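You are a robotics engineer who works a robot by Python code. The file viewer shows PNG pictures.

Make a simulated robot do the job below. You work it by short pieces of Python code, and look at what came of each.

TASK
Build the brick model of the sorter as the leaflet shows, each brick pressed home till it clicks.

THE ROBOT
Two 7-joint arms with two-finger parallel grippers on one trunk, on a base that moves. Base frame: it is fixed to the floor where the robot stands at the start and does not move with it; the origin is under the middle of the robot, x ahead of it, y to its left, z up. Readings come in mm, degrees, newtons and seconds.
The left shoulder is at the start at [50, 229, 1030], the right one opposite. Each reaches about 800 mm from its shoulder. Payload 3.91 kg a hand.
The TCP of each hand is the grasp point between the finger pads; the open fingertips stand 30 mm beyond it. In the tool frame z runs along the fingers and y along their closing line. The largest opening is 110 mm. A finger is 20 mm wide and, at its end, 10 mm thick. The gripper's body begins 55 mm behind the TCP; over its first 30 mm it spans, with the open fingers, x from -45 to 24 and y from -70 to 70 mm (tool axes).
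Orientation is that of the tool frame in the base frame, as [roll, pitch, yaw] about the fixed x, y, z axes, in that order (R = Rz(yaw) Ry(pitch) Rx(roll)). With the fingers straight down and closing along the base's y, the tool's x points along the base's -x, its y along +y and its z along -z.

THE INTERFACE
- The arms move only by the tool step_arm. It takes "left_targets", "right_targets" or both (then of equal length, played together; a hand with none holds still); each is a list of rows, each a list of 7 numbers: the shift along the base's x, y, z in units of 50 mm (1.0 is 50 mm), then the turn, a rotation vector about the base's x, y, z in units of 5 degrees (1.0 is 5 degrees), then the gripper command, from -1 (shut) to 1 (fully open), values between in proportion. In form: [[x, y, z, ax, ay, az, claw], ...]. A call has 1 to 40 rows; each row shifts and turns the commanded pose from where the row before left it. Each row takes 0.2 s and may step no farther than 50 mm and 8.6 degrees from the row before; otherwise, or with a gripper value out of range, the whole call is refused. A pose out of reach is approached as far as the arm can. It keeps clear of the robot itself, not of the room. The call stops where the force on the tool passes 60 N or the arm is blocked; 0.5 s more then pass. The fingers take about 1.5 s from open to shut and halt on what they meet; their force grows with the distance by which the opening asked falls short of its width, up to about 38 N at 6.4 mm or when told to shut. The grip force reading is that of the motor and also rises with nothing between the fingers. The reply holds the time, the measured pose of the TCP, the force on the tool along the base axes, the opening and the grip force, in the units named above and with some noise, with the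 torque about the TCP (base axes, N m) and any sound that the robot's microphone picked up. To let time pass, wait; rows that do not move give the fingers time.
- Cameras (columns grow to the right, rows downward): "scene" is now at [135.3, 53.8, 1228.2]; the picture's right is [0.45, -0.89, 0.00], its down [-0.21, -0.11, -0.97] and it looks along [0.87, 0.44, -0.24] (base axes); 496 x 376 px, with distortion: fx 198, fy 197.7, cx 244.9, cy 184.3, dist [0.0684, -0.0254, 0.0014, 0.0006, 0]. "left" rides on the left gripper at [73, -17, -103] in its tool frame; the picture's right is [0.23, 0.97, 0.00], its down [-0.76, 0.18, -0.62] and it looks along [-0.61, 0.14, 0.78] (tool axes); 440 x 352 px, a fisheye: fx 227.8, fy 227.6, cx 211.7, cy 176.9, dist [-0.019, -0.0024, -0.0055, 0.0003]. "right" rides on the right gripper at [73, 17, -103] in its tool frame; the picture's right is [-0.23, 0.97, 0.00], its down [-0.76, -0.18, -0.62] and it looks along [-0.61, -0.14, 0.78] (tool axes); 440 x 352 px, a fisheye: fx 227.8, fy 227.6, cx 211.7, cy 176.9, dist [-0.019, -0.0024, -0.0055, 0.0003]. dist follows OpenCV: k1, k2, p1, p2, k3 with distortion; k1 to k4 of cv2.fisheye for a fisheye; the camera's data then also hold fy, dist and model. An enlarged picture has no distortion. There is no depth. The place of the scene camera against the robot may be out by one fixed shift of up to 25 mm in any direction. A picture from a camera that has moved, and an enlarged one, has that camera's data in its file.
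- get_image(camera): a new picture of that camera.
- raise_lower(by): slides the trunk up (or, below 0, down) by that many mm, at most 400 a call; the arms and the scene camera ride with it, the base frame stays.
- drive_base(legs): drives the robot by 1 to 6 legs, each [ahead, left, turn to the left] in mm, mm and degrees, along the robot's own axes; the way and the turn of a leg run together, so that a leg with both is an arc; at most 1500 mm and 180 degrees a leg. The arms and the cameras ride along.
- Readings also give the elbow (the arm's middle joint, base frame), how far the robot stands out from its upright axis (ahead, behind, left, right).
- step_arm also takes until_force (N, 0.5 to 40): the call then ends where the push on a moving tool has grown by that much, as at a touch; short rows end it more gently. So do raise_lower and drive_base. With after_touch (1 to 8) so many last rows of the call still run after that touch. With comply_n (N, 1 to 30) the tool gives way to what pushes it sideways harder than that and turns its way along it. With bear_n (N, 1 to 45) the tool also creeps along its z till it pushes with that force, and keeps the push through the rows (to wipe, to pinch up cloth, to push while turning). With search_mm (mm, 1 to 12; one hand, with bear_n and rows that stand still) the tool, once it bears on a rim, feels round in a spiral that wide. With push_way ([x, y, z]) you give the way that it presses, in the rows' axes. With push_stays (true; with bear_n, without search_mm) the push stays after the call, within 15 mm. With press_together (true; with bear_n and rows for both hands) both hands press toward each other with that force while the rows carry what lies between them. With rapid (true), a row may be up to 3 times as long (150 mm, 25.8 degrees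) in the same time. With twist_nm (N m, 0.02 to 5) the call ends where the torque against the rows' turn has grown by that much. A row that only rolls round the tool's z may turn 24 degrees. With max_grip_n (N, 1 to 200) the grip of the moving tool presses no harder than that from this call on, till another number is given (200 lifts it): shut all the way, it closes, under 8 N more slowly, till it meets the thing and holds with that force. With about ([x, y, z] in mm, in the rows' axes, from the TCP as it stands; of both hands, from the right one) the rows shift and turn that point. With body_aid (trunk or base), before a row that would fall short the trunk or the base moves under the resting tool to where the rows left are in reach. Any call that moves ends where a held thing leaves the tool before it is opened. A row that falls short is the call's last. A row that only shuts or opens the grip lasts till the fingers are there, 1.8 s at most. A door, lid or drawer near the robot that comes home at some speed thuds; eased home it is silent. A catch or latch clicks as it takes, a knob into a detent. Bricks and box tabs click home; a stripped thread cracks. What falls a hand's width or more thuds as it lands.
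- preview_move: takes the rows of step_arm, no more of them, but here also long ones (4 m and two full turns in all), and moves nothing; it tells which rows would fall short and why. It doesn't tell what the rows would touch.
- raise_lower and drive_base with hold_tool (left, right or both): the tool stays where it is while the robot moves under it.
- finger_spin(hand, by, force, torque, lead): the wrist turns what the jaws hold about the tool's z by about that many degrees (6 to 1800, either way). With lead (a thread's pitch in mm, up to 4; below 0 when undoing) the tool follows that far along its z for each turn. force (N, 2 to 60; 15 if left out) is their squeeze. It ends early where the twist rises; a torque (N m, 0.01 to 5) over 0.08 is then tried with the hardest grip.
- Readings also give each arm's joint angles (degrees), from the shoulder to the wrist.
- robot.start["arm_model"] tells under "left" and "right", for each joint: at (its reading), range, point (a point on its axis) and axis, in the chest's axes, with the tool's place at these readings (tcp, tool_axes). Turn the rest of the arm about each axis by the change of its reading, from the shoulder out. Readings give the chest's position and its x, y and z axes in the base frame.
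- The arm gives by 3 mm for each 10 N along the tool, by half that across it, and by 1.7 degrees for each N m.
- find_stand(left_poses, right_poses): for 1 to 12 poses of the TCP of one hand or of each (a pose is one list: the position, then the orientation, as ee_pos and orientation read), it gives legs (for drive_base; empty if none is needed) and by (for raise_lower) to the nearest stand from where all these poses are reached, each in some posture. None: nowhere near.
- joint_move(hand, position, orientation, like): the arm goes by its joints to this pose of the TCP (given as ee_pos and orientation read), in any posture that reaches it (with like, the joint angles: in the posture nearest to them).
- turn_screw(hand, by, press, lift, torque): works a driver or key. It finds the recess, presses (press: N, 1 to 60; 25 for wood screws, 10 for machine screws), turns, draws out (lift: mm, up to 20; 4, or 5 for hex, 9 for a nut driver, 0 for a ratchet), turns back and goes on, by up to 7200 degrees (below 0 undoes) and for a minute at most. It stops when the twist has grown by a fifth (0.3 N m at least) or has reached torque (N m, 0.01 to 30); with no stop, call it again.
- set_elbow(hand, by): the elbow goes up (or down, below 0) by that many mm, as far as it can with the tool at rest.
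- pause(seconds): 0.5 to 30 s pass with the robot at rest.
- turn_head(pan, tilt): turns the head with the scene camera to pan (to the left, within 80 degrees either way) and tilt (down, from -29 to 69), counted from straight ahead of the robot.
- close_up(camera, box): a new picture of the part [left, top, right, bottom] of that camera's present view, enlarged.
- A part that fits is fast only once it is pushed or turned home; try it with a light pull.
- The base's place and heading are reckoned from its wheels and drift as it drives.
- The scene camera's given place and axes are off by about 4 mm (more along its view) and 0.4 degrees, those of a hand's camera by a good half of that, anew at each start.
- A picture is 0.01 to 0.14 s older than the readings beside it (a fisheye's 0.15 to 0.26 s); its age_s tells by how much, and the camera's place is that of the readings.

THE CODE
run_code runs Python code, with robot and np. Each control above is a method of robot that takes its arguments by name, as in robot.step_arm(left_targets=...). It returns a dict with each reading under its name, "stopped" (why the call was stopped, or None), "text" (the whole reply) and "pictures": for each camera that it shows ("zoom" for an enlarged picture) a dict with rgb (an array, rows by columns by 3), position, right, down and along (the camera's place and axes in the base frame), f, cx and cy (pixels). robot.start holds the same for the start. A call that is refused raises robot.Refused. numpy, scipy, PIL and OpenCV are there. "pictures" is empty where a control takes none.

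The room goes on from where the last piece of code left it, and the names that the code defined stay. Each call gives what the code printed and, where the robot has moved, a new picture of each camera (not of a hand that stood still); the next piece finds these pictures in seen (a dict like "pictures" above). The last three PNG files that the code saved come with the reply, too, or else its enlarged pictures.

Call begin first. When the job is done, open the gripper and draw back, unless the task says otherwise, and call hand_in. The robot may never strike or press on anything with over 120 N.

Request:
begin()

```text
The code runs in /workdir/runs/start0.
t: 0.0
left_ee_pos: [416.5, 330.3, 1126.9]
left_orientation: [-179.9, 0.0, 179.9]
left_contact_force: [-1.1, 0.3, 0.1]
left_moment: [-0.02, -0.01, 0.02]
left_gripper_width: 110.1
left_grip_force: 0.0
left_joint angles: [-18.4, 137.8, 35.9, 85.2, 134.6, -100.1, 22.5]
left_elbow: [140.4, 430.2, 1252.0]
right_ee_pos: [414.3, -56.2, 1142.7]
right_orientation: [179.9, 0.1, 180.0]
right_contact_force: [0.1, -0.3, -0.2]
right_moment: [0.01, 0.03, -0.01]
right_gripper_width: 110.2
right_grip_force: 0.1
right_joint angles: [122.6, 16.9, -78.9, 76.8, -61.6, 115.2, -110.5]
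right_elbow: [299.5, -299.9, 1195.7]
trunk travel left (down, up): [-250.0, 253.0]
robot x, y, heading: [2.6, 2.2, 0.2]
stands out: [461.0, 295.0, 501.0, 367.0]
chest position: [0.2, 0.8, 1030.0]
chest axes: [[1.0, 0.0, 0.0], [0.0, 1.0, 0.0], [0.0, 0.0, 1.0]]
head pan, tilt: [26.9, 13.6]
at 0 s; pictures: scene, right, left
```

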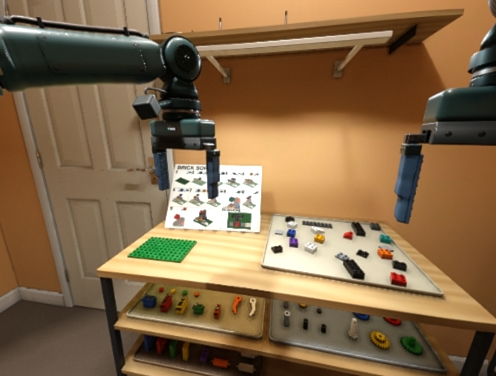

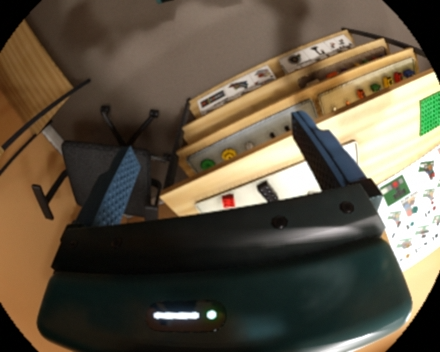

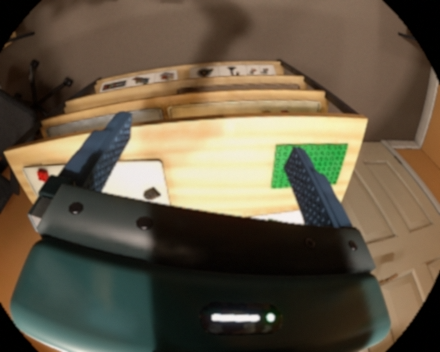

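```python
from PIL import Image
import cv2, json
print(robot.start.keys())
print(robot.start['arm_model'])
r=robot.close_up(camera='scene', box=[160,155,270,240])
z=r['pictures']['zoom']; print({k:v for k,v in z.items() if k!='rgb'}, z['rgb'].shape)
r=robot.close_up(camera='scene', box=[255,195,445,310])
r=robot.close_up(camera='scene', box=[115,220,215,280])
```

```text
dict_keys(['stopped', 'text', 't', 'left_ee_pos', 'left_orientation', 'left_contact_force', 'left_moment', 'left_gripper_width', 'left_grip_force', 'left_joint angles', 'left_elbow', 'right_ee_pos', 'right_orientation', 'right_contact_force', 'right_moment', 'right_gripper_width', 'right_grip_force', 'right_joint angles', 'right_elbow', 'trunk travel left (down, up)', 'robot x, y, heading', 'stands out', 'chest position', 'chest axes', 'head pan, tilt', 'pictures', 'arm_model'])
{'left': {'at': [-18.35, 137.8, 35.85, 85.24, 134.57, -100.13, 22.51], 'range': [[-66.0, 170.0], [-23.0, 147.0], [-147.0, 147.0], [2.0, 144.0], [-164.0, 164.0], [-115.0, 115.0], [-172.0, 172.0]], 'point': [[50.0, 164.6, 0.0], [50.0, 229.0, 0.0], [71.7, 291.5, 65.4], [140.2, 428.6, 220.3], [230.7, 406.5, 251.0], [416.2, 329.7, 287.0], [416.2, 329.7, 232.0]], 'axis': [[0.0, -1.0, 0.0], [0.9491, 0.0, -0.3149], [-0.2333, -0.6718, -0.7031], [0.3844, 0.6004, -0.7012], [-0.9095, 0.3767, -0.1761], [-0.3826, -0.9239, -0.0001], [-0.0002, 0.0, 1.0]], 'slides': [False, False, False, False, False, False, False], 'tcp': [416.2, 329.7, 97.0], 'tool_axes': [[-1.0, -0.0002, -0.0002], [-0.0002, 1.0, 0.0], [0.0002, 0.0, -1.0]]}, 'right': {'at': [122.62, 16.87, -78.91, 76.78, -61.64, 115.16, -110.5], 'range': [[-66.0, 170.0], [-23.0, 147.0], [-147.0, 147.0], [2.0, 144.0], [-164.0, 164.0], [-115.0, 115.0], [-172.0, 172.0]], 'point': [[50.0, -164.6,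 0.0], [50.0, -229.0, 0.0], [125.0, -256.0, 48.0], [302.6, -300.2, 166.2], [348.1, -228.7, 215.6], [412.7, -55.8, 302.4], [412.7, -55.8, 247.4]], 'axis': [[0.0, -1.0, 0.0], [0.539, 0.0, -0.8423], [0.8061, -0.2902, 0.5158], [-0.576, -0.1841, 0.7965], [0.3169, 0.8478, 0.4252], [-0.9367, 0.3502, -0.0001], [0.0001, 0.0, -1.0]], 'slides': [False, False, False, False, False, False, False], 'tcp': [412.8, -55.8, 112.4], 'tool_axes': [[-1.0, -0.0001, -0.0001], [-0.0001, 1.0, 0.0], [0.0001, 0.0, -1.0]]}}
{'position': array([ 135.3,   53.8, 1228.2]), 'right': array([ 0.4525, -0.8918,  0.    ]), 'down': array([-0.2104, -0.1067, -0.9718]), 'along': array([ 0.8666,  0.4397, -0.2359]), 'f': 877.9, 'cx': 378.4, 'cy': 129.7, 'age_s': 0.044} (375, 496, 3)
at 0 s; pictures: 002_zoom.png, 003_zoom.png, 004_zoom.png
```

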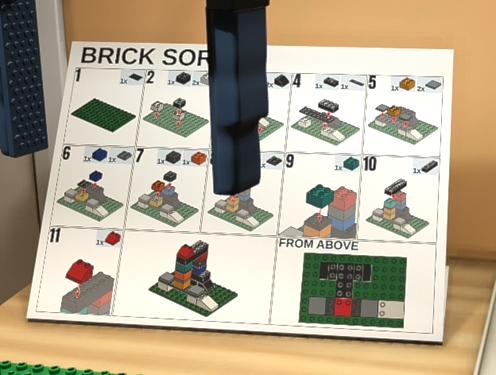

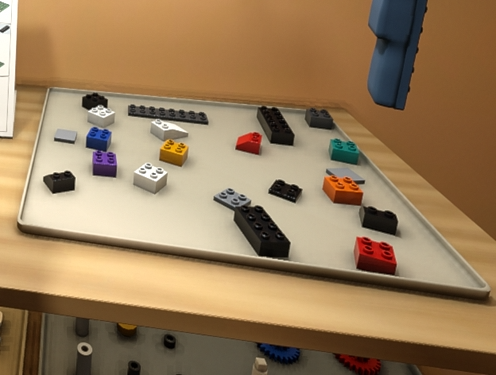

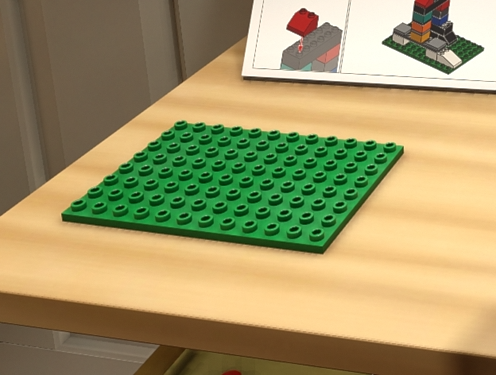

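```python
import numpy as np
from scipy.spatial.transform import Rotation as Rot
np.set_printoptions(precision=2, suppress=True, linewidth=150)
for k,p in robot.start['pictures'].items():
    print(k,{a:b for a,b in p.items() if a!='rgb'})
def ray(p,u,v):
    fy=p.get('fy',p['f'])
    K=np.array([[p['f'],0,p['cx']],[0,fy,p['cy']],[0,0,1.]])
    pt=np.array([[[u,v]]],float)
    if 'dist' in p and p['dist'] is not None:
        d=np.array(p['dist'],float)
        if len(d)==4: n=cv2.fisheye.undistortPoints(pt,K,d)[0,0]
        else: n=cv2.undistortPoints(pt,K,d)[0,0]
    else: n=np.array([(u-p['cx'])/p['f'],(v-p['cy'])/fy])
    d=n[0]*np.array(p['right'])+n[1]*np.array(p['down'])+np.array(p['along'])
    return np.array(p['position'],float), d/np.linalg.norm(d)
def proj(p,X):
    X=np.atleast_2d(np.array(X,float))-np.array(p['position'])
    c=np.stack([X@np.array(p['right']),X@np.array(p['down']),X@np.array(p['along'])],1)
    fy=p.get('fy',p['f'])
    K=np.array([[p['f'],0,p['cx']],[0,fy,p['cy']],[0,0,1.]])
    if 'dist' in p and p['dist'] is not None:
        d=np.array(p['dist'],float)
        if len(d)==4: return cv2.fisheye.projectPoints(c[None],np.zeros(3),np.zeros(3),K,d)[0].reshape(-1,2)
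        return cv2.projectPoints(c,np.zeros(3),np.zeros(3),K,d)[0].reshape(-1,2)
    return np.stack([c[:,0]/c[:,2]*p['f']+p['cx'],c[:,1]/c[:,2]*fy+p['cy']],1)
def onz(p,u,v,z):
    o,d=ray(p,u,v); return o+d*(z-o[2])/d[2]
def tri(obs):
    A=np.zeros((3,3));b=np.zeros(3);rs=[]
    for p,u,v in obs:
        o,d=ray(p,u,v);M=np.eye(3)-np.outer(d,d);A+=M;b+=M@o;rs.append((o,M))
    X=np.linalg.solve(A,b)
    return X,[round(float(np.linalg.norm(M@(X-o))),1) for o,M in rs]
S=robot.start['pictures']
print(tri([(S['scene'],128,256),(S['left'],348,143)]))
print(tri([(S['scene'],182,262),(S['left'],275,144)]))
print(tri([(S['scene'],97,270),(S['left'],367,117)]))
print(tri([(S['scene'],398,278),(S['left'],43,175),(S['right'],229,201)]))
```

```text
scene {'position': array([ 135.3,   53.8, 1228.2]), 'right': array([ 0.45, -0.89,  0.  ]), 'down': array([-0.21, -0.11, -0.97]), 'along': array([ 0.87,  0.44, -0.24]), 'f': 198.0, 'cx': 244.9, 'cy': 184.3, 'fy': 197.7, 'dist': array([ 0.07, -0.03,  0.  ,  0.  ,  0.  ]), 'model': 'radial', 'age_s': 0.044}
right {'position': array([ 339.8,  -39.3, 1243.7]), 'right': array([ 0.23,  0.97, -0.  ]), 'down': array([ 0.76, -0.18,  0.62]), 'along': array([ 0.61, -0.14, -0.78]), 'f': 227.8, 'cx': 211.7, 'cy': 176.9, 'fy': 227.6, 'dist': array([-0.02, -0.  , -0.01,  0.  ]), 'model': 'fisheye', 'age_s': 0.25}
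left {'position': array([ 344.4,  313.2, 1229.9]), 'right': array([-0.23,  0.97, -0.  ]), 'down': array([0.76, 0.18, 0.62]), 'along': array([ 0.61,  0.14, -0.78]), 'f': 227.8, 'cx': 211.7, 'cy': 176.9, 'fy': 227.6, 'dist': array([-0.02, -0.  , -0.01,  0.  ]), 'model': 'fisheye', 'age_s': 0.191}
(array([479.32, 646.29, 853.76]), [0.2, 0.2])
(array([539.34, 486.26, 840.41]), [5.0, 5.0])
(array([407.16, 672.59, 843.96]), [2.6, 2.6])
(array([765.86, -93.26, 825.97]), [16.6, 9.5, 9.6])
at 0 s; pictures: none, as the robot has not moved
```

```python
s=S['scene']
for n,(u,v) in dict(tabFL=(97,270),tabFR=(495,320),tabBR=(386,222),trayFL=(262,266),trayFR=(443,295),trayBL=(274,215),trayBR=(380,222),bpFL=(128,256),bpFR=(182,262),bpBR=(197,242),bpBL=(150,238),leafL=(166,229),leafR=(260,233)).items():
    print(n,onz(s,u,v,848))
l=S['left']
for n,(u,v) in dict(tabFL=(367,117),tabFR=(5,152),tabF=(200,119),trayFL=(162,160),bpFL=(348,143),bpFR=(275,144),bpBR=(271,187)).items():
    print(n,onz(l,u,v,848))
```

```text
tabFL [403.17 669.18 848.  ]
tabFR [ 690.81 -255.49  848.  ]
tabBR [1179.97 -126.5   848.  ]
trayFL [627.91 246.31 848.  ]
trayFR [ 733.79 -182.25  848.  ]
trayBL [1021.63  341.89  848.  ]
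trayBR [1167.31 -103.28  848.  ]
bpFL [484.74 655.15 848.  ]
bpFR [535.57 475.01 848.  ]
bpBR [648.51 512.02 848.  ]
bpBL [594.36 692.56 848.  ]
leafL [674.42 698.07 848.  ]
leafR [816.64 331.3  848.  ]
tabFL [408.19 666.44 848.  ]
tabFR [ 686.48 -204.29  848.  ]
tabF [515.08 331.13 848.  ]
trayFL [621.51 272.55 848.  ]
bpFL [481.22 651.6  848.  ]
bpFR [531.61 485.92 848.  ]
bpBR [639.72 521.12 848.  ]
at 0 s; pictures: none, as the robot has not moved
```

```python
def save(p,name,scale=1):
    im=Image.fromarray(p['rgb'] if isinstance(p,dict) else p)
    if scale!=1: im=im.resize((int(im.width*scale),int(im.height*scale)),Image.LANCZOS)
    im.save(name)
r=robot.turn_head(pan=15,tilt=65); p=robot.get_image(camera='scene')['pictures']['scene']; save(p,'a.png',1.5)
r=robot.turn_head(pan=-45,tilt=40); p=robot.get_image(camera='scene')['pictures']['scene']; save(p,'b.png',1.5)
r=robot.turn_head(pan=60,tilt=40); p=robot.get_image(camera='scene')['pictures']['scene']; save(p,'c.png',1.5)
print(r['text'])
```

```text
t: 5.5
left_ee_pos: [416.5, 330.3, 1126.9]
left_orientation: [-179.9, 0.0, 179.9]
left_contact_force: [0.1, 0.1, -0.2]
left_moment: [-0.01, 0.0, -0.01]
left_gripper_width: 110.1
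left_grip_force: 0.0
left_joint angles: [-18.4, 137.8, 35.9, 85.2, 134.6, -100.1, 22.5]
left_elbow: [140.4, 430.2, 1252.0]
right_ee_pos: [414.2, -56.2, 1142.7]
right_orientation: [179.9, 0.1, 180.0]
right_contact_force: [0.4, -0.5, 0.5]
right_moment: [-0.01, -0.02, 0.01]
right_gripper_width: 110.2
right_grip_force: 0.1
right_joint angles: [122.6, 16.9, -78.9, 76.8, -61.6, 115.2, -110.5]
right_elbow: [299.5, -299.9, 1195.7]
trunk travel left (down, up): [-250.0, 253.0]
robot x, y, heading: [2.6, 2.2, 0.2]
stands out: [461.0, 295.0, 501.0, 367.0]
chest position: [0.2, 0.8, 1030.0]
chest axes: [[1.0, 0.0, 0.0], [0.0, 1.0, 0.0], [0.0, 0.0, 1.0]]
head pan, tilt: [60.0, 39.9]
at 6 s; pictures: scene, a.png, b.png, c.png
```

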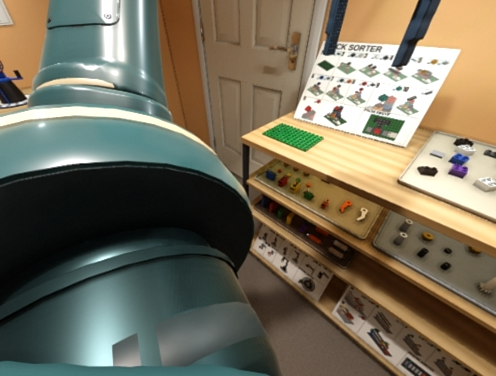

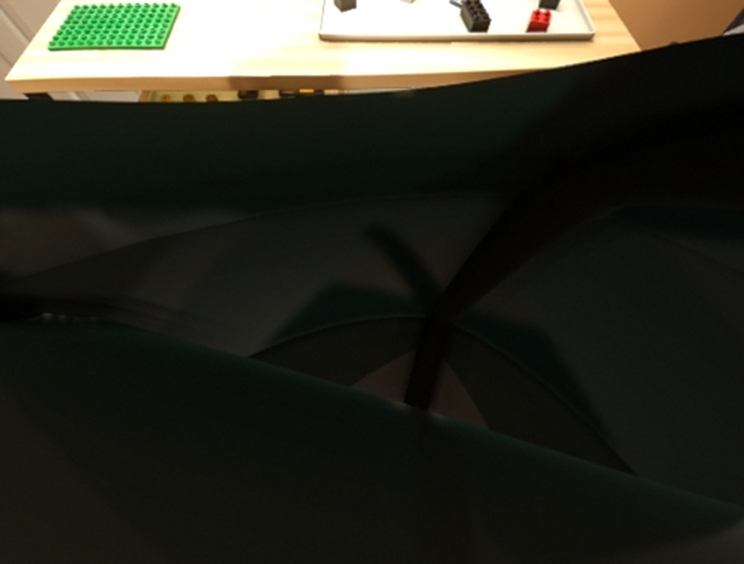

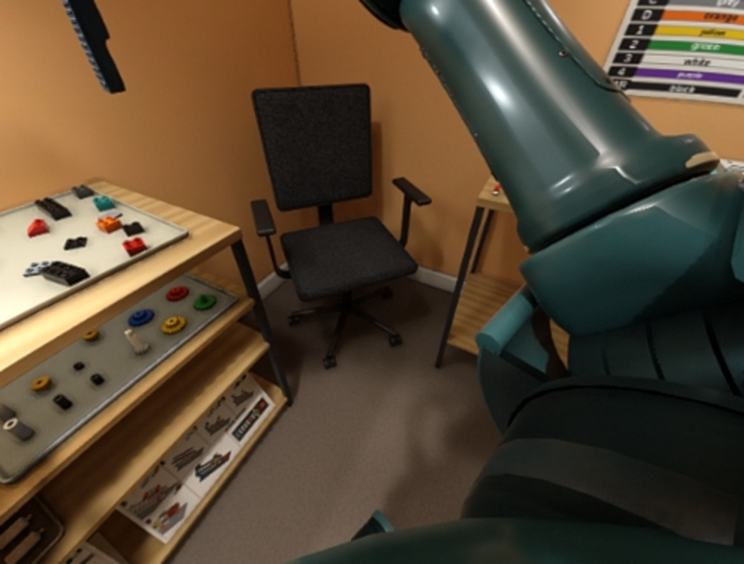

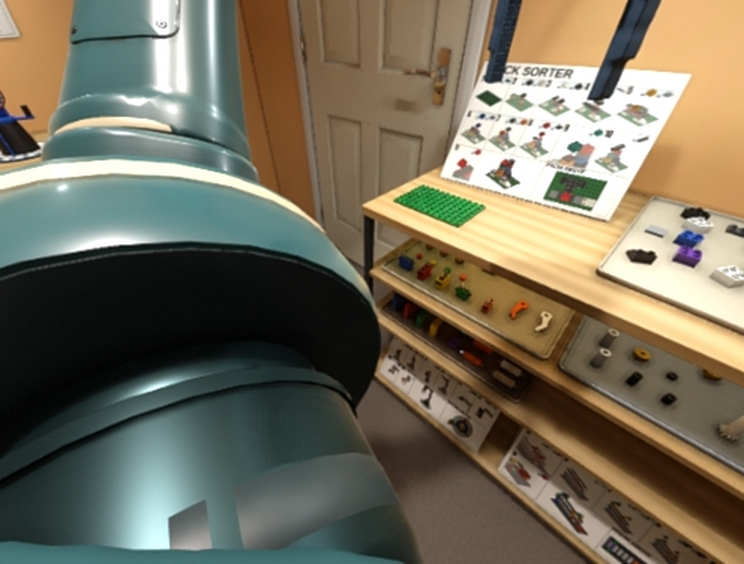

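```python
r=robot.step_arm(right_targets=[[0,-0.9,0,0,0,0,1]]*5)
r=robot.drive_base(legs=[[0,0,17.1],[150,200,0]])
print(r['text'])
r=robot.turn_head(pan=5,tilt=25)
```

```text
t: 10.3
left_ee_pos: [387.6, 669.7, 1127.4]
left_orientation: [-179.9, 0.0, -163.4]
left_contact_force: [-0.8, 0.4, -0.7]
left_moment: [0.03, -0.02, 0.03]
left_gripper_width: 110.1
left_grip_force: 0.0
left_joint angles: [-18.4, 137.8, 35.9, 85.1, 134.6, -100.2, 22.5]
left_elbow: [96.2, 683.4, 1251.7]
right_ee_pos: [558.1, 85.2, 1143.4]
right_orientation: [-179.9, 0.0, -163.4]
right_contact_force: [-0.9, -0.3, 0.1]
right_moment: [-0.02, 0.01, -0.02]
right_gripper_width: 110.2
right_grip_force: 0.0
right_joint angles: [142.5, 46.7, -108.9, 85.4, -56.0, 113.1, -140.2]
right_elbow: [394.6, -135.9, 1206.1]
trunk travel left (down, up): [-250.0, 253.0]
robot x, y, heading: [82.5, 232.9, 17.0]
stands out: [462.0, 295.0, 502.0, 510.0]
chest position: [83.3, 234.8, 1029.4]
chest axes: [[0.9583, 0.2859, -0.0005], [-0.2859, 0.9583, -0.0014], [0.0001, 0.0015, 1.0]]
head pan, tilt: [60.0, 39.9]
at 12 s; pictures: scene, right, left
```

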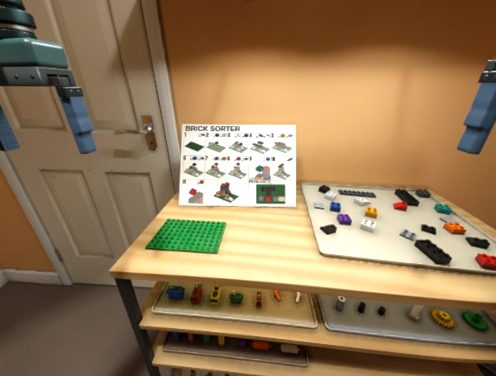

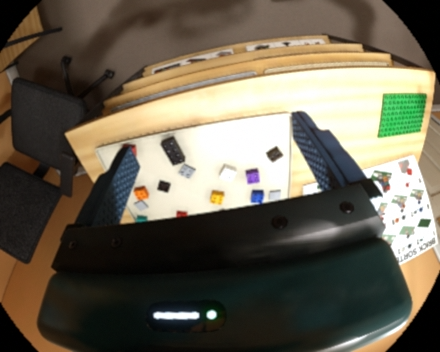

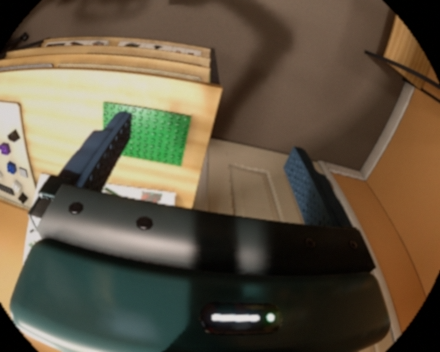

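```python
def zoom(cam,box,name=None,scale=2):
    z=robot.close_up(camera=cam,box=[float(b) for b in box])['pictures']['zoom']
    if name: save(z,name,scale)
    return z
z=zoom('scene',[178,120,248,178],'a.png')
z=zoom('scene',[232,120,302,178],'b.png')
z=zoom('scene',[178,165,302,212],'c.png')
```

```text
at 12 s; pictures: a.png, b.png, c.png
```

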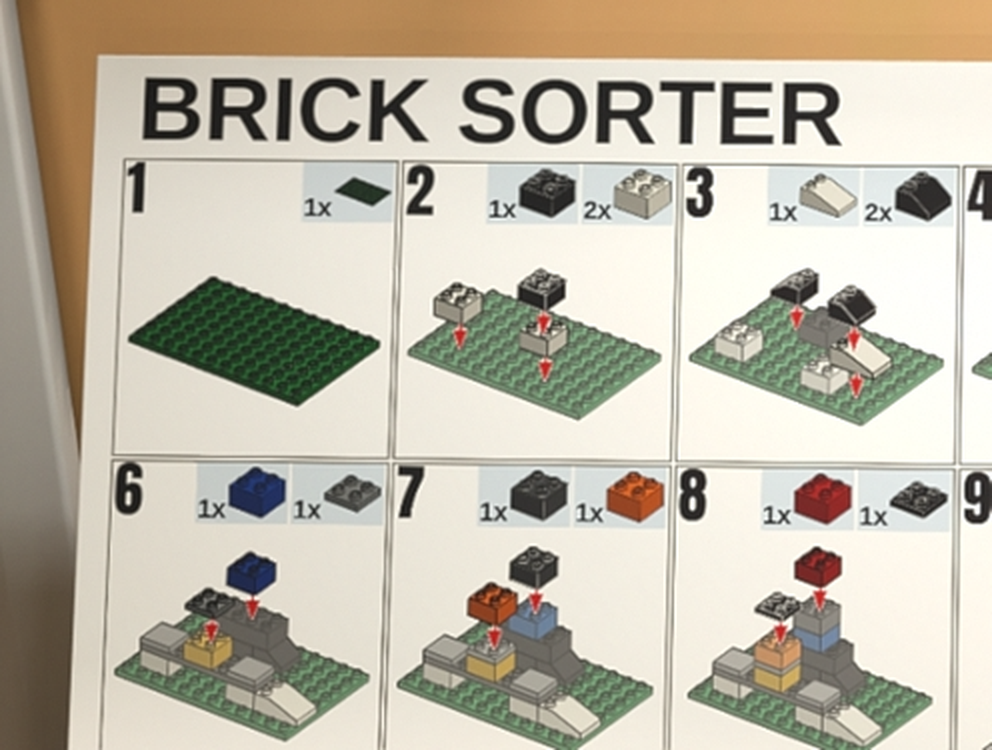

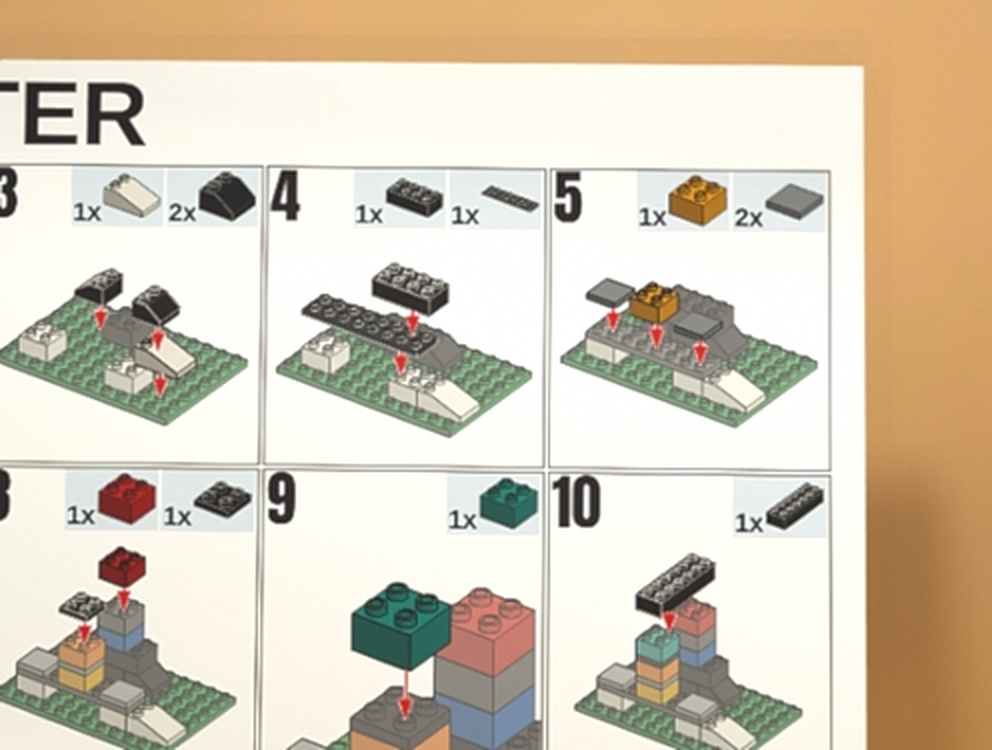

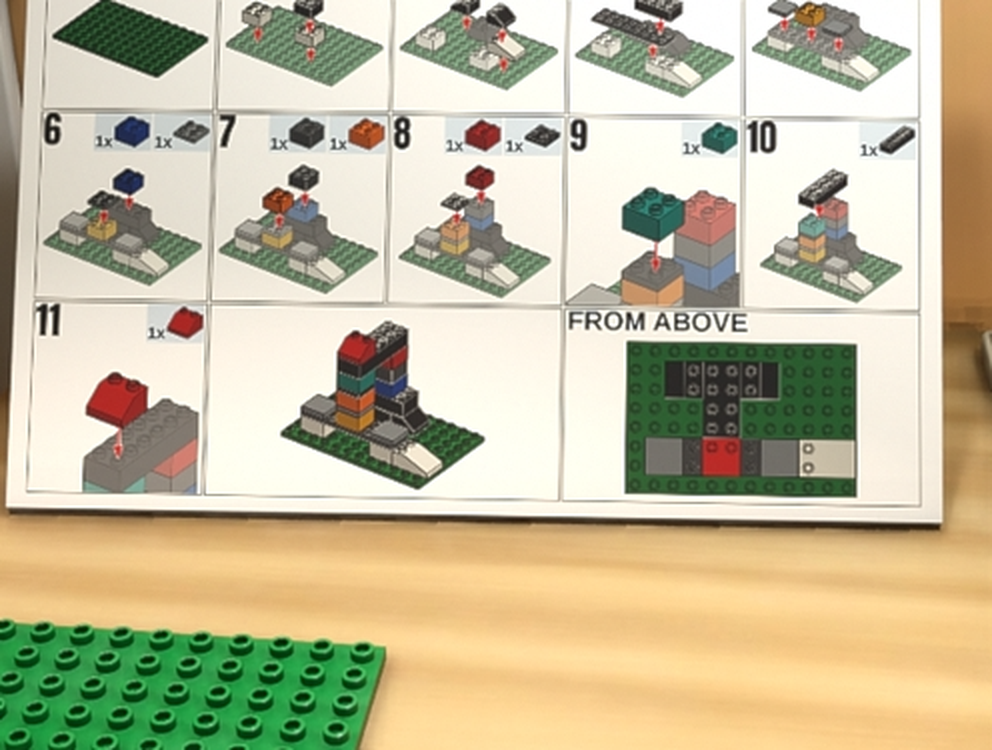

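```python
def rd(r):
    return {k:v for k,v in r.items() if k not in('text','pictures')}
h=np.deg2rad(17.0); F=np.array([np.cos(h),np.sin(h),0]); Lf=np.array([-np.sin(h),np.cos(h),0])
d=-F*170/50/6
rows=[[d[0],d[1],0,0,0,0,1]]*6
print(robot.preview_move(left_targets=rows,right_targets=rows)['text'])
```

```text
right hand would fall short: row 6 (row 6: joint 1, 6 at its end (1 is at the shoulder); short by 9.0 mm and 0.0 degrees; another posture of the arm reaches the last pose; with body_aid the robot looks for a place from which the rows are in reach)
at 12 s; pictures: scene
```

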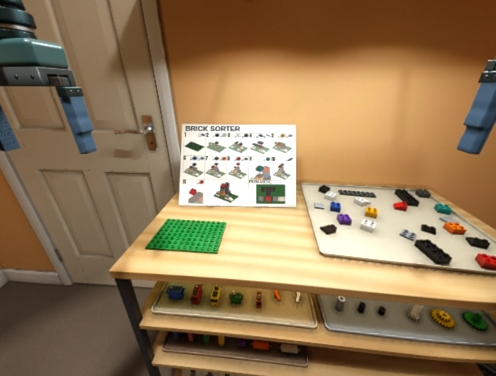

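```python
r=robot.step_arm(left_targets=rows[:5],right_targets=rows[:5]); print(r['text'])
```

```text
t: 14.1
left_ee_pos: [251.4, 627.1, 1127.1]
left_orientation: [-180.0, 0.0, -163.4]
left_contact_force: [-0.1, -0.8, 0.2]
left_moment: [-0.01, -0.01, -0.01]
left_gripper_width: 110.1
left_grip_force: 0.0
left_joint angles: [7.9, 122.0, 31.6, 111.4, 137.1, -109.1, 36.9]
left_elbow: [-14.0, 708.8, 1206.3]
right_ee_pos: [422.2, 41.7, 1144.7]
right_orientation: [-180.0, 0.0, -163.4]
right_contact_force: [-0.6, 0.1, 0.0]
right_moment: [0.02, 0.01, 0.01]
right_gripper_width: 110.2
right_grip_force: 0.0
right_joint angles: [164.3, 60.0, -115.1, 110.9, -41.4, 115.2, -125.9]
right_elbow: [322.1, -204.9, 1195.4]
left joints allow a turn about the tool's z of: [210.0, -150.0]
right joints allow a turn about the tool's z of: [300.0, -40.0]
trunk travel left (down, up): [-250.0, 253.0]
robot x, y, heading: [84.1, 233.6, 16.6]
stands out: [322.0, 295.0, 561.0, 558.0]
chest position: [83.8, 233.0, 1030.8]
chest axes: [[0.9583, 0.2859, 0.0], [-0.2859, 0.9583, -0.0001], [0.0, 0.0001, 1.0]]
head pan, tilt: [5.0, 25.1]
at 14 s; pictures: scene, right, left
```

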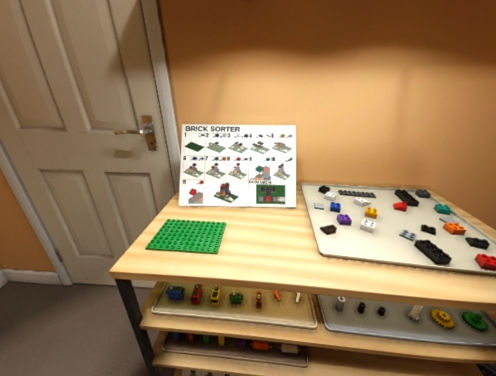

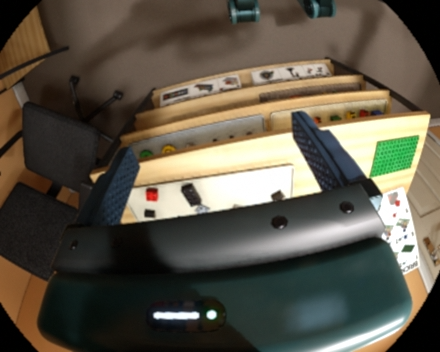

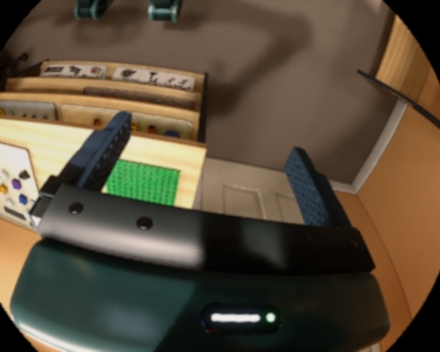

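```python
c0=np.array([84.1,233.6,0]); h=np.deg2rad(16.6); F=np.array([np.cos(h),np.sin(h),0]); Lf=np.array([-np.sin(h),np.cos(h),0])
def rel(X): return np.array([(X-c0)@F,(X-c0)@Lf,X[2]])
for a,b in [((245,22),(90,18)),((320,17),(165,21))]:
    X,e=tri([(seen['right'],*a),(seen['left'],*b)]); print(rel(X),e)
for u,v in [(110,273),(300,291),(490,304)]: print(rel(onz(seen['scene'],u,v,848)))
for u,v in [(330,60),(160,90)]: print(rel(onz(seen['right'],u,v,150)))
X,e=tri([(seen['right'],330,59),(seen['left'],205,72)]); print(rel(X),e)
X,e=tri([(seen['right'],430,113),(seen['left'],206,148),(seen['scene'],110,270)]); print(rel(X),e)
```

```text
[ 210.38 -147.4   397.91] [3.8, 3.8]
[210.39 149.37 389.08] [3.2, 3.2]
[433.27 325.54 848.  ]
[422.71 -73.63 848.  ]
[ 431.76 -413.3   848.  ]
[442.63 295.8  150.  ]
[ 448.61 -587.81  150.  ]
[451.48 336.22  71.27] [2.9, 2.9]
[457.49 358.7  807.19] [10.0, 4.0, 13.2]
at 14 s; pictures: none, as the robot has not moved
```

```python
r=robot.drive_base(legs=[[85,40,0.3]]); print(r['text'])
r=robot.turn_head(pan=3,tilt=25)
p=robot.get_image(camera='scene')['pictures']['scene']; save(p,'a.png',2)
```

```text
t: 15.4
left_ee_pos: [320.8, 691.5, 1126.7]
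left_orientation: [180.0, 0.0, -163.2]
left_contact_force: [0.7, -0.9, -0.4]
left_moment: [0.03, 0.0, 0.03]
left_gripper_width: 110.1
left_grip_force: 0.1
left_joint angles: [7.7, 122.2, 31.6, 111.2, 137.1, -109.0, 36.8]
left_elbow: [54.0, 772.9, 1205.9]
right_ee_pos: [494.0, 103.7, 1144.5]
right_orientation: [-179.9, -0.1, -163.2]
right_contact_force: [-0.1, 0.6, -0.4]
right_moment: [0.03, -0.02, -0.03]
right_gripper_width: 110.2
right_grip_force: 0.0
right_joint angles: [164.3, 60.0, -115.1, 110.9, -41.4, 115.3, -126.0]
right_elbow: [391.2, -143.8, 1193.0]
trunk travel left (down, up): [-251.0, 252.0]
robot x, y, heading: [152.0, 297.7, 16.6]
stands out: [323.0, 295.0, 560.0, 558.0]
chest position: [153.6, 296.2, 1030.5]
chest axes: [[0.9572, 0.2894, -0.0003], [-0.2894, 0.9572, -0.0003], [0.0002, 0.0004, 1.0]]
head pan, tilt: [5.0, 25.1]
at 16 s; pictures: scene, right, left, a.png
```

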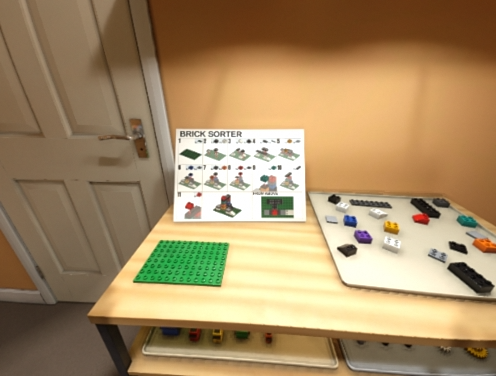

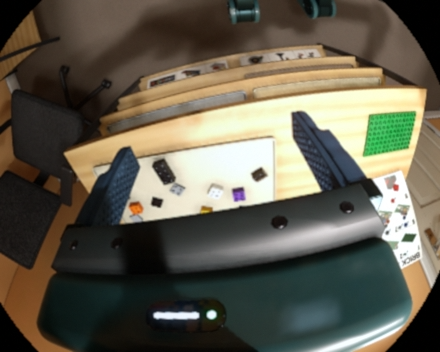

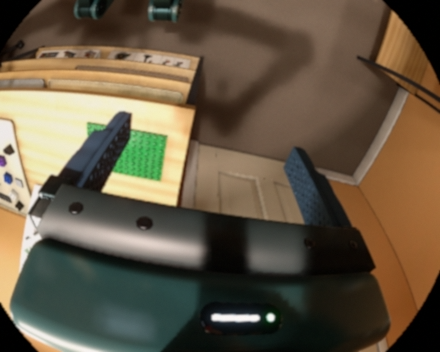

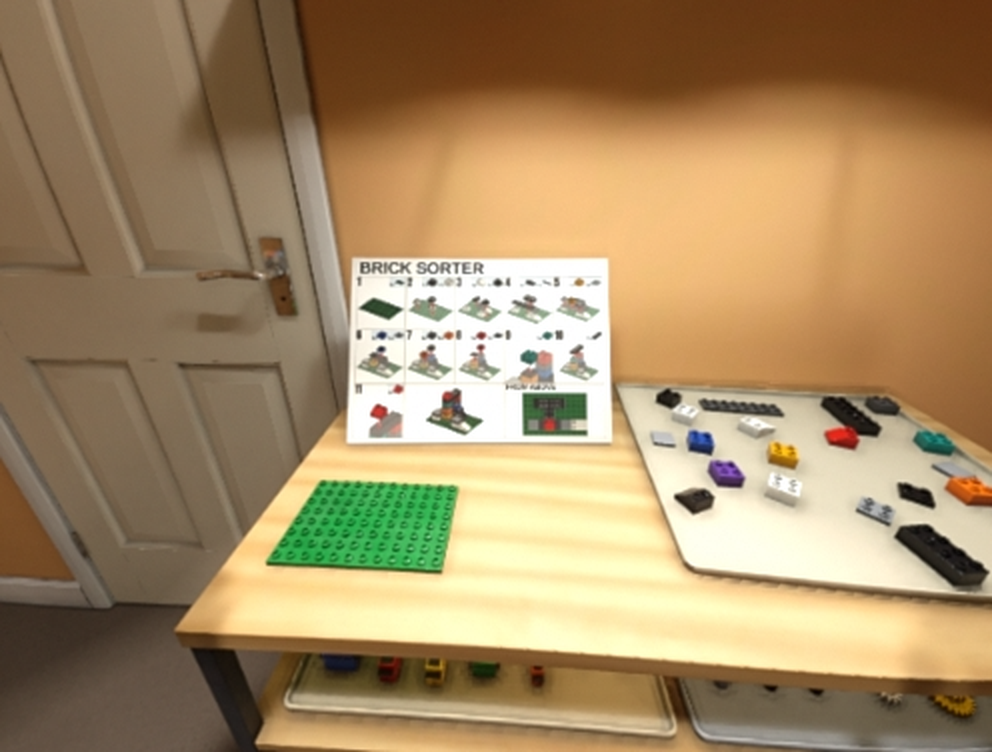

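```python
z=zoom('scene',[198,136,256,168],'a.png',2.4)
z=zoom('scene',[250,188,300,222],'b.png',2.4)
z=zoom('scene',[205,188,250,222],'c.png',2.4)
```

```text
at 16 s; pictures: a.png, b.png, c.png
```

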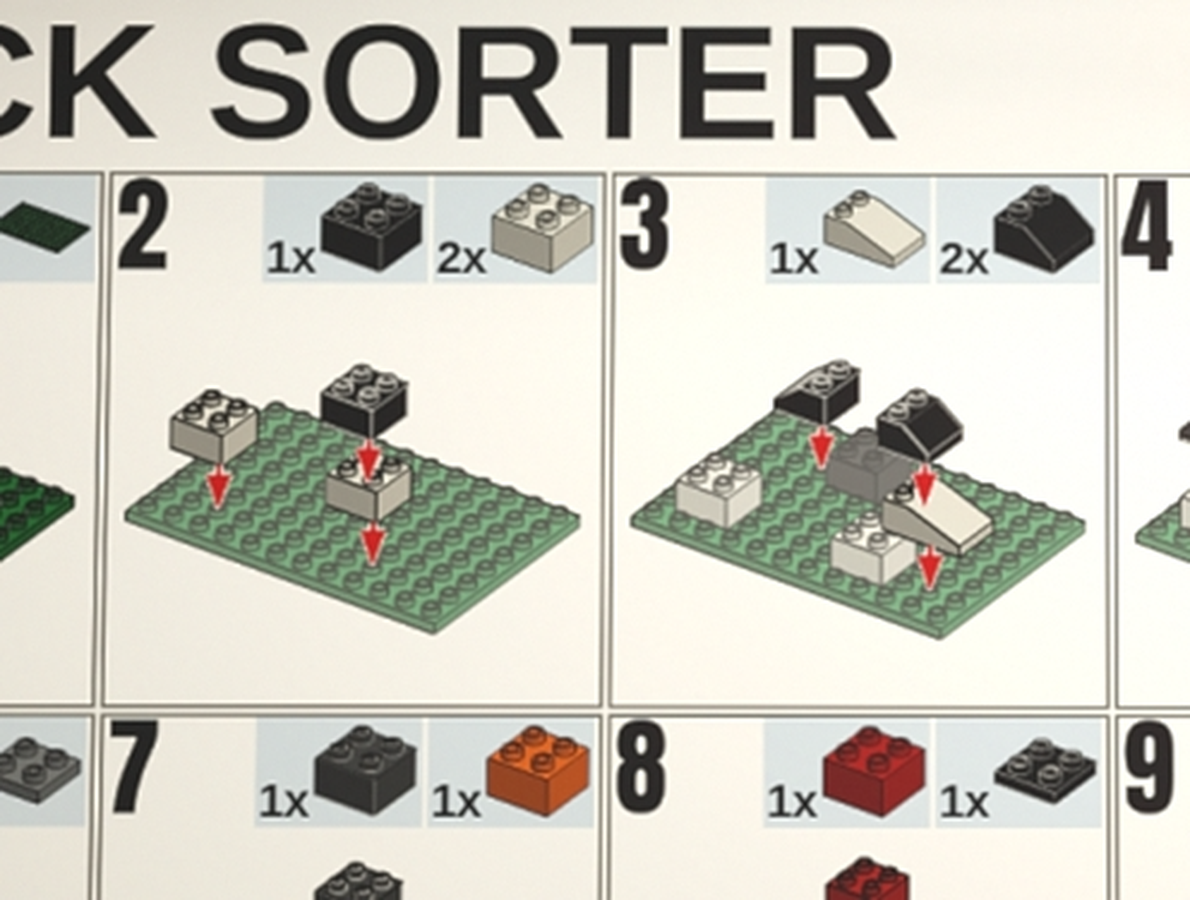

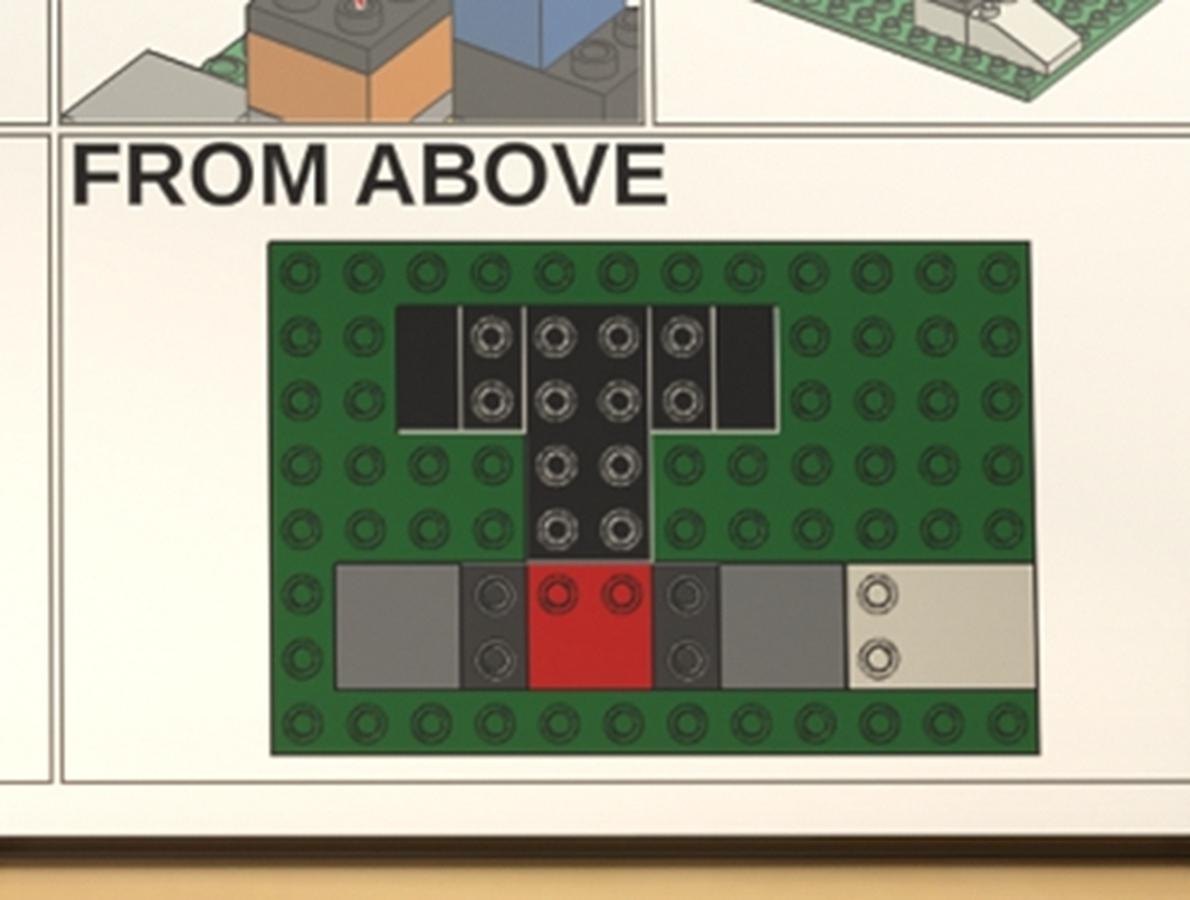

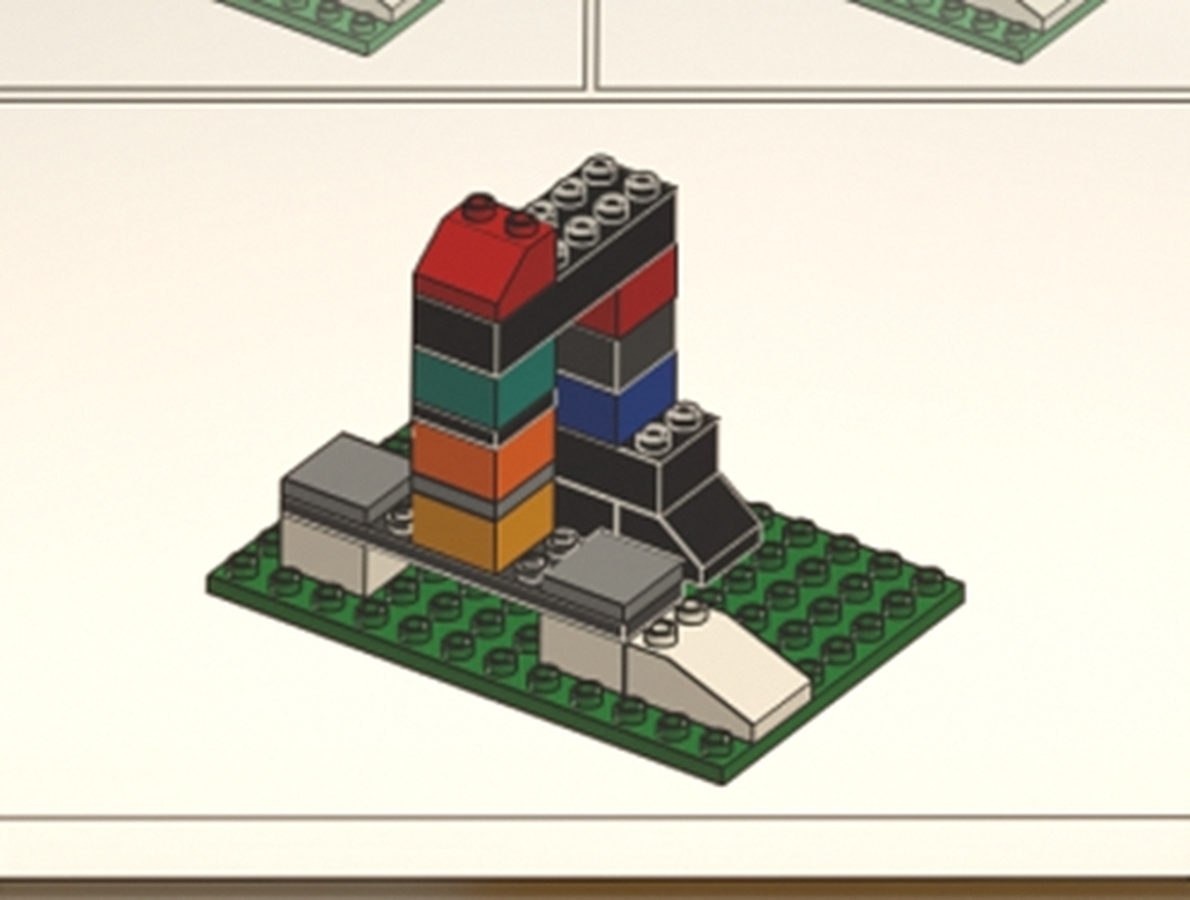

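```python
z=zoom('scene',[250,136,308,168],'a.png',2.4)
z=zoom('scene',[174,162,254,194],'b.png',2.4)
z=zoom('scene',[128,232,236,292],'c.png',2.4); zb=z
```

```text
at 16 s; pictures: a.png, b.png, c.png
```

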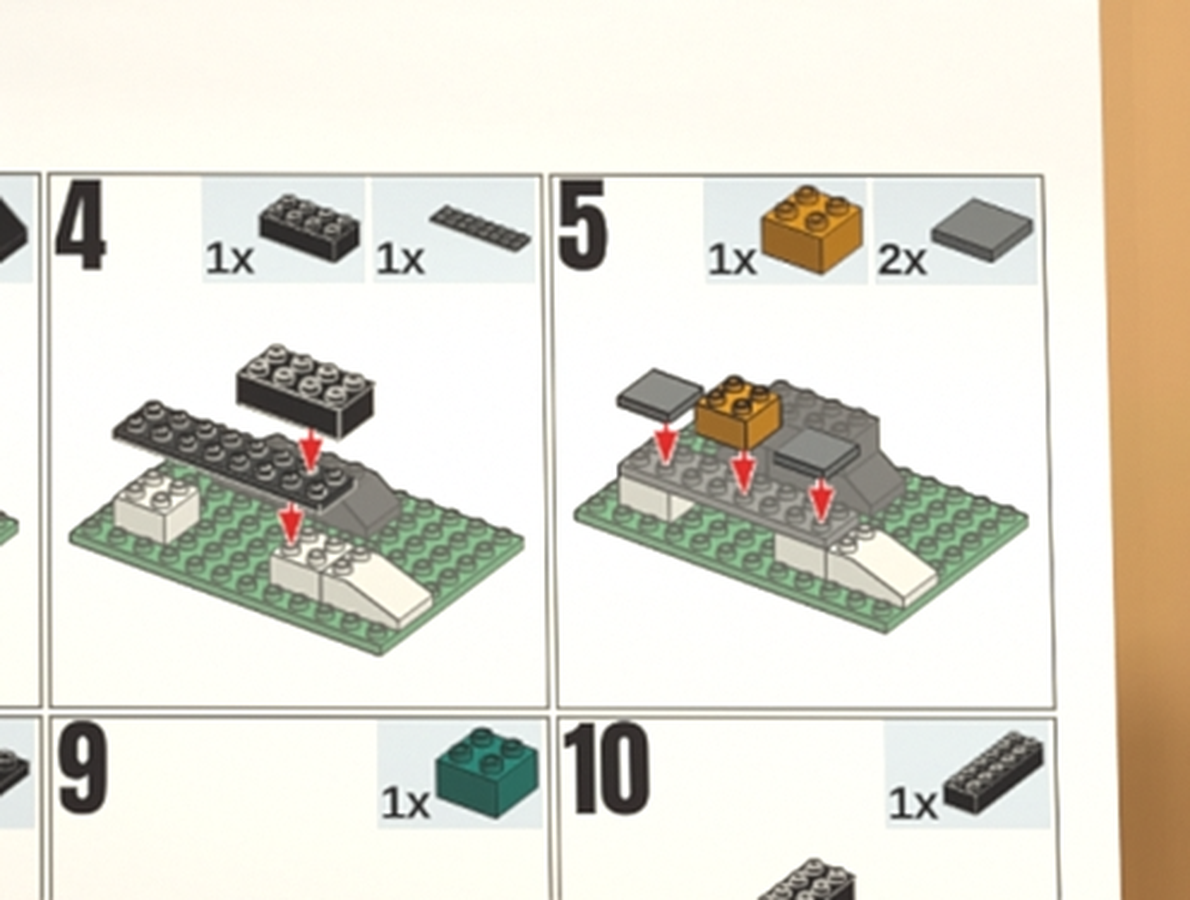

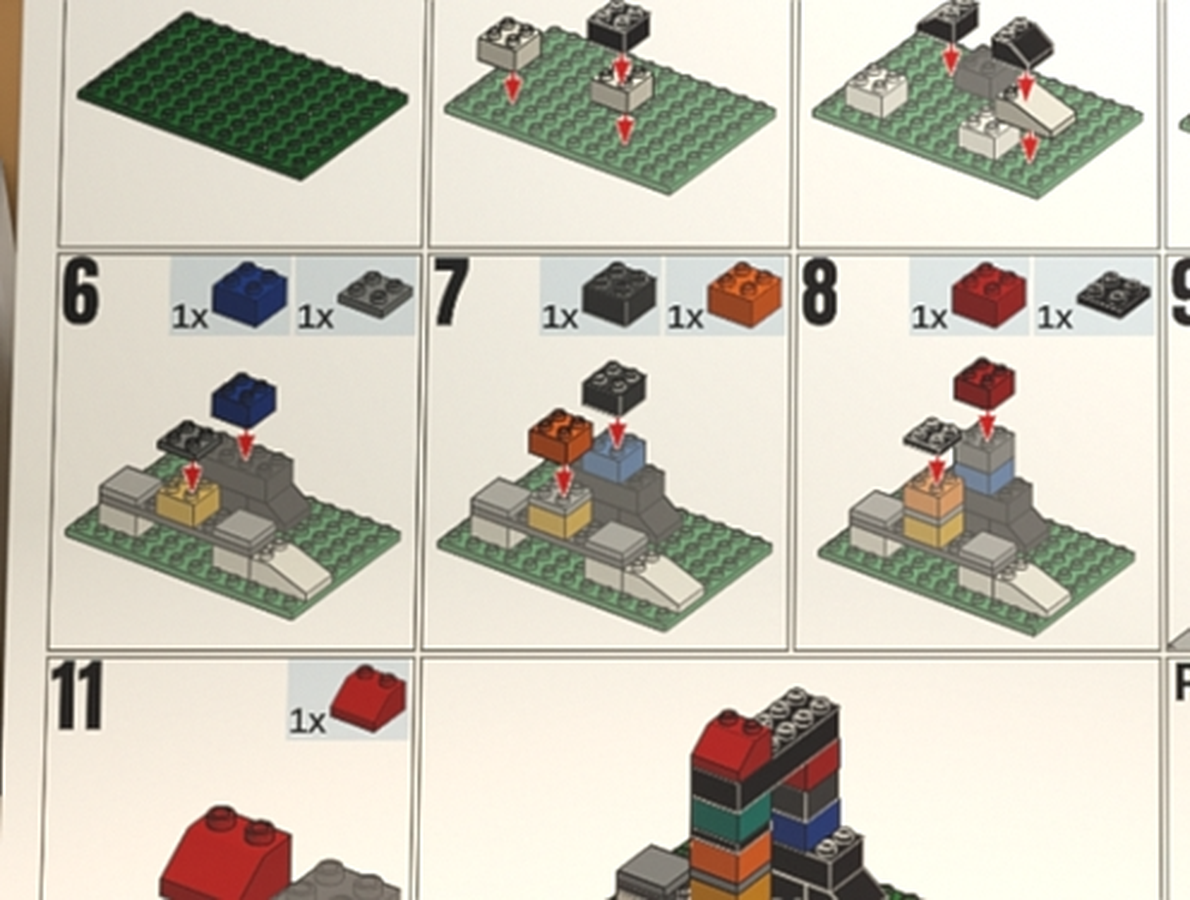

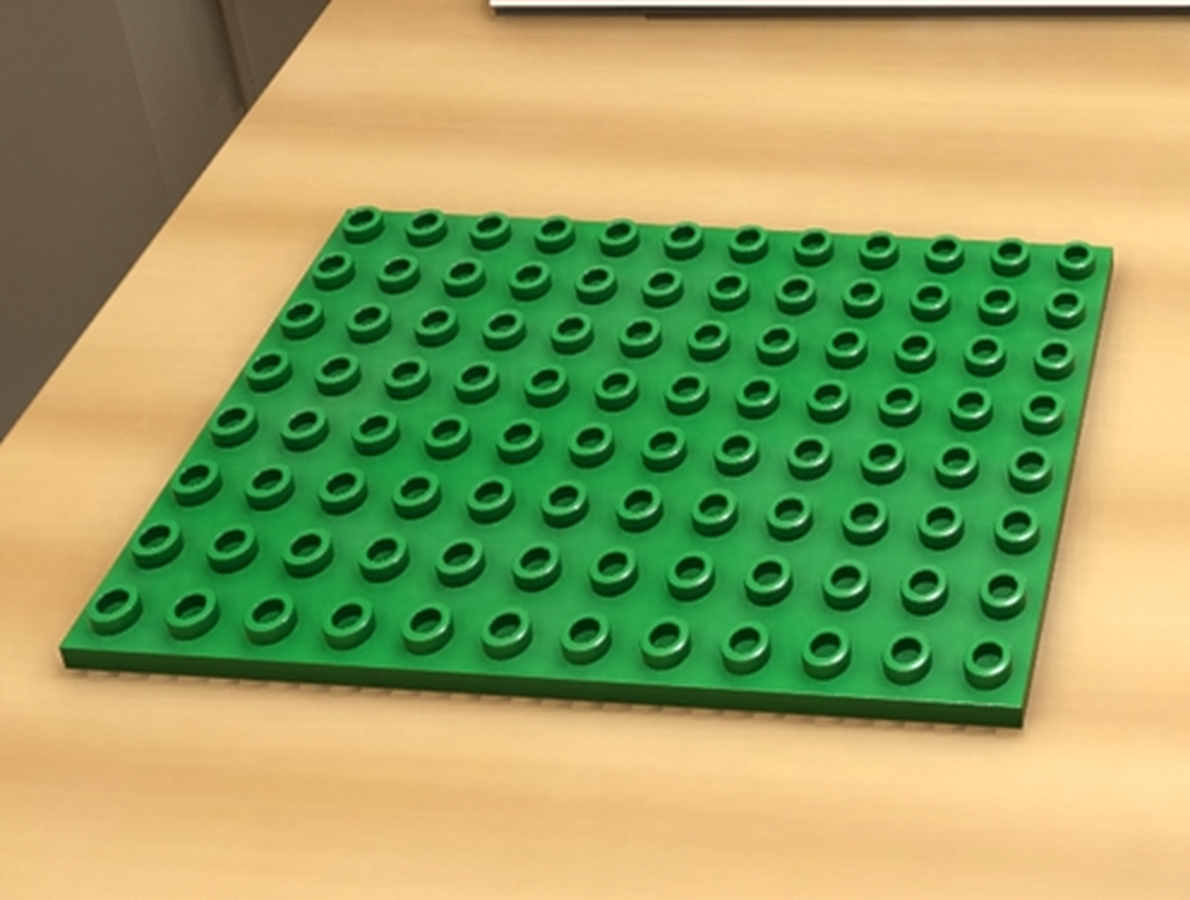

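```python
from scipy.optimize import least_squares
pts={(0,0):(114,603),(11,0):(988,657),(0,7):(362,217),(11,7):(1076,254),(5,0):(506,626),(5,7):(681,234),(0,3):(233,418),(11,3):(1030,464),(5,3):(591,438)}
def f(x,pitch=None):
    c,s=np.cos(x[3]),np.sin(x[3]); P=pitch or x[4]
    ex=np.array([s,-c,0]); ey=np.array([c,s,0])
    X=np.array([x[:3]+P*((i-5.5)*ex+(j-3.5)*ey) for i,j in pts])
    return (proj(zb,X)-(np.array(list(pts.values()))+.5)/2.4+.5).ravel()
o=least_squares(lambda x:f(x,16),[560,580,860,.3]); print(o.x,np.rad2deg(o.x[3]),np.abs(o.fun).max())
r=robot.turn_head(pan=-30,tilt=35)
p=robot.get_image(camera='scene')['pictures']['scene']; save(p,'a.png',2); ptray=p
```

```text
[587.57 601.36 835.51   0.28] 15.757478630717051 1.3584305699205004
at 18 s; pictures: scene, a.png
```

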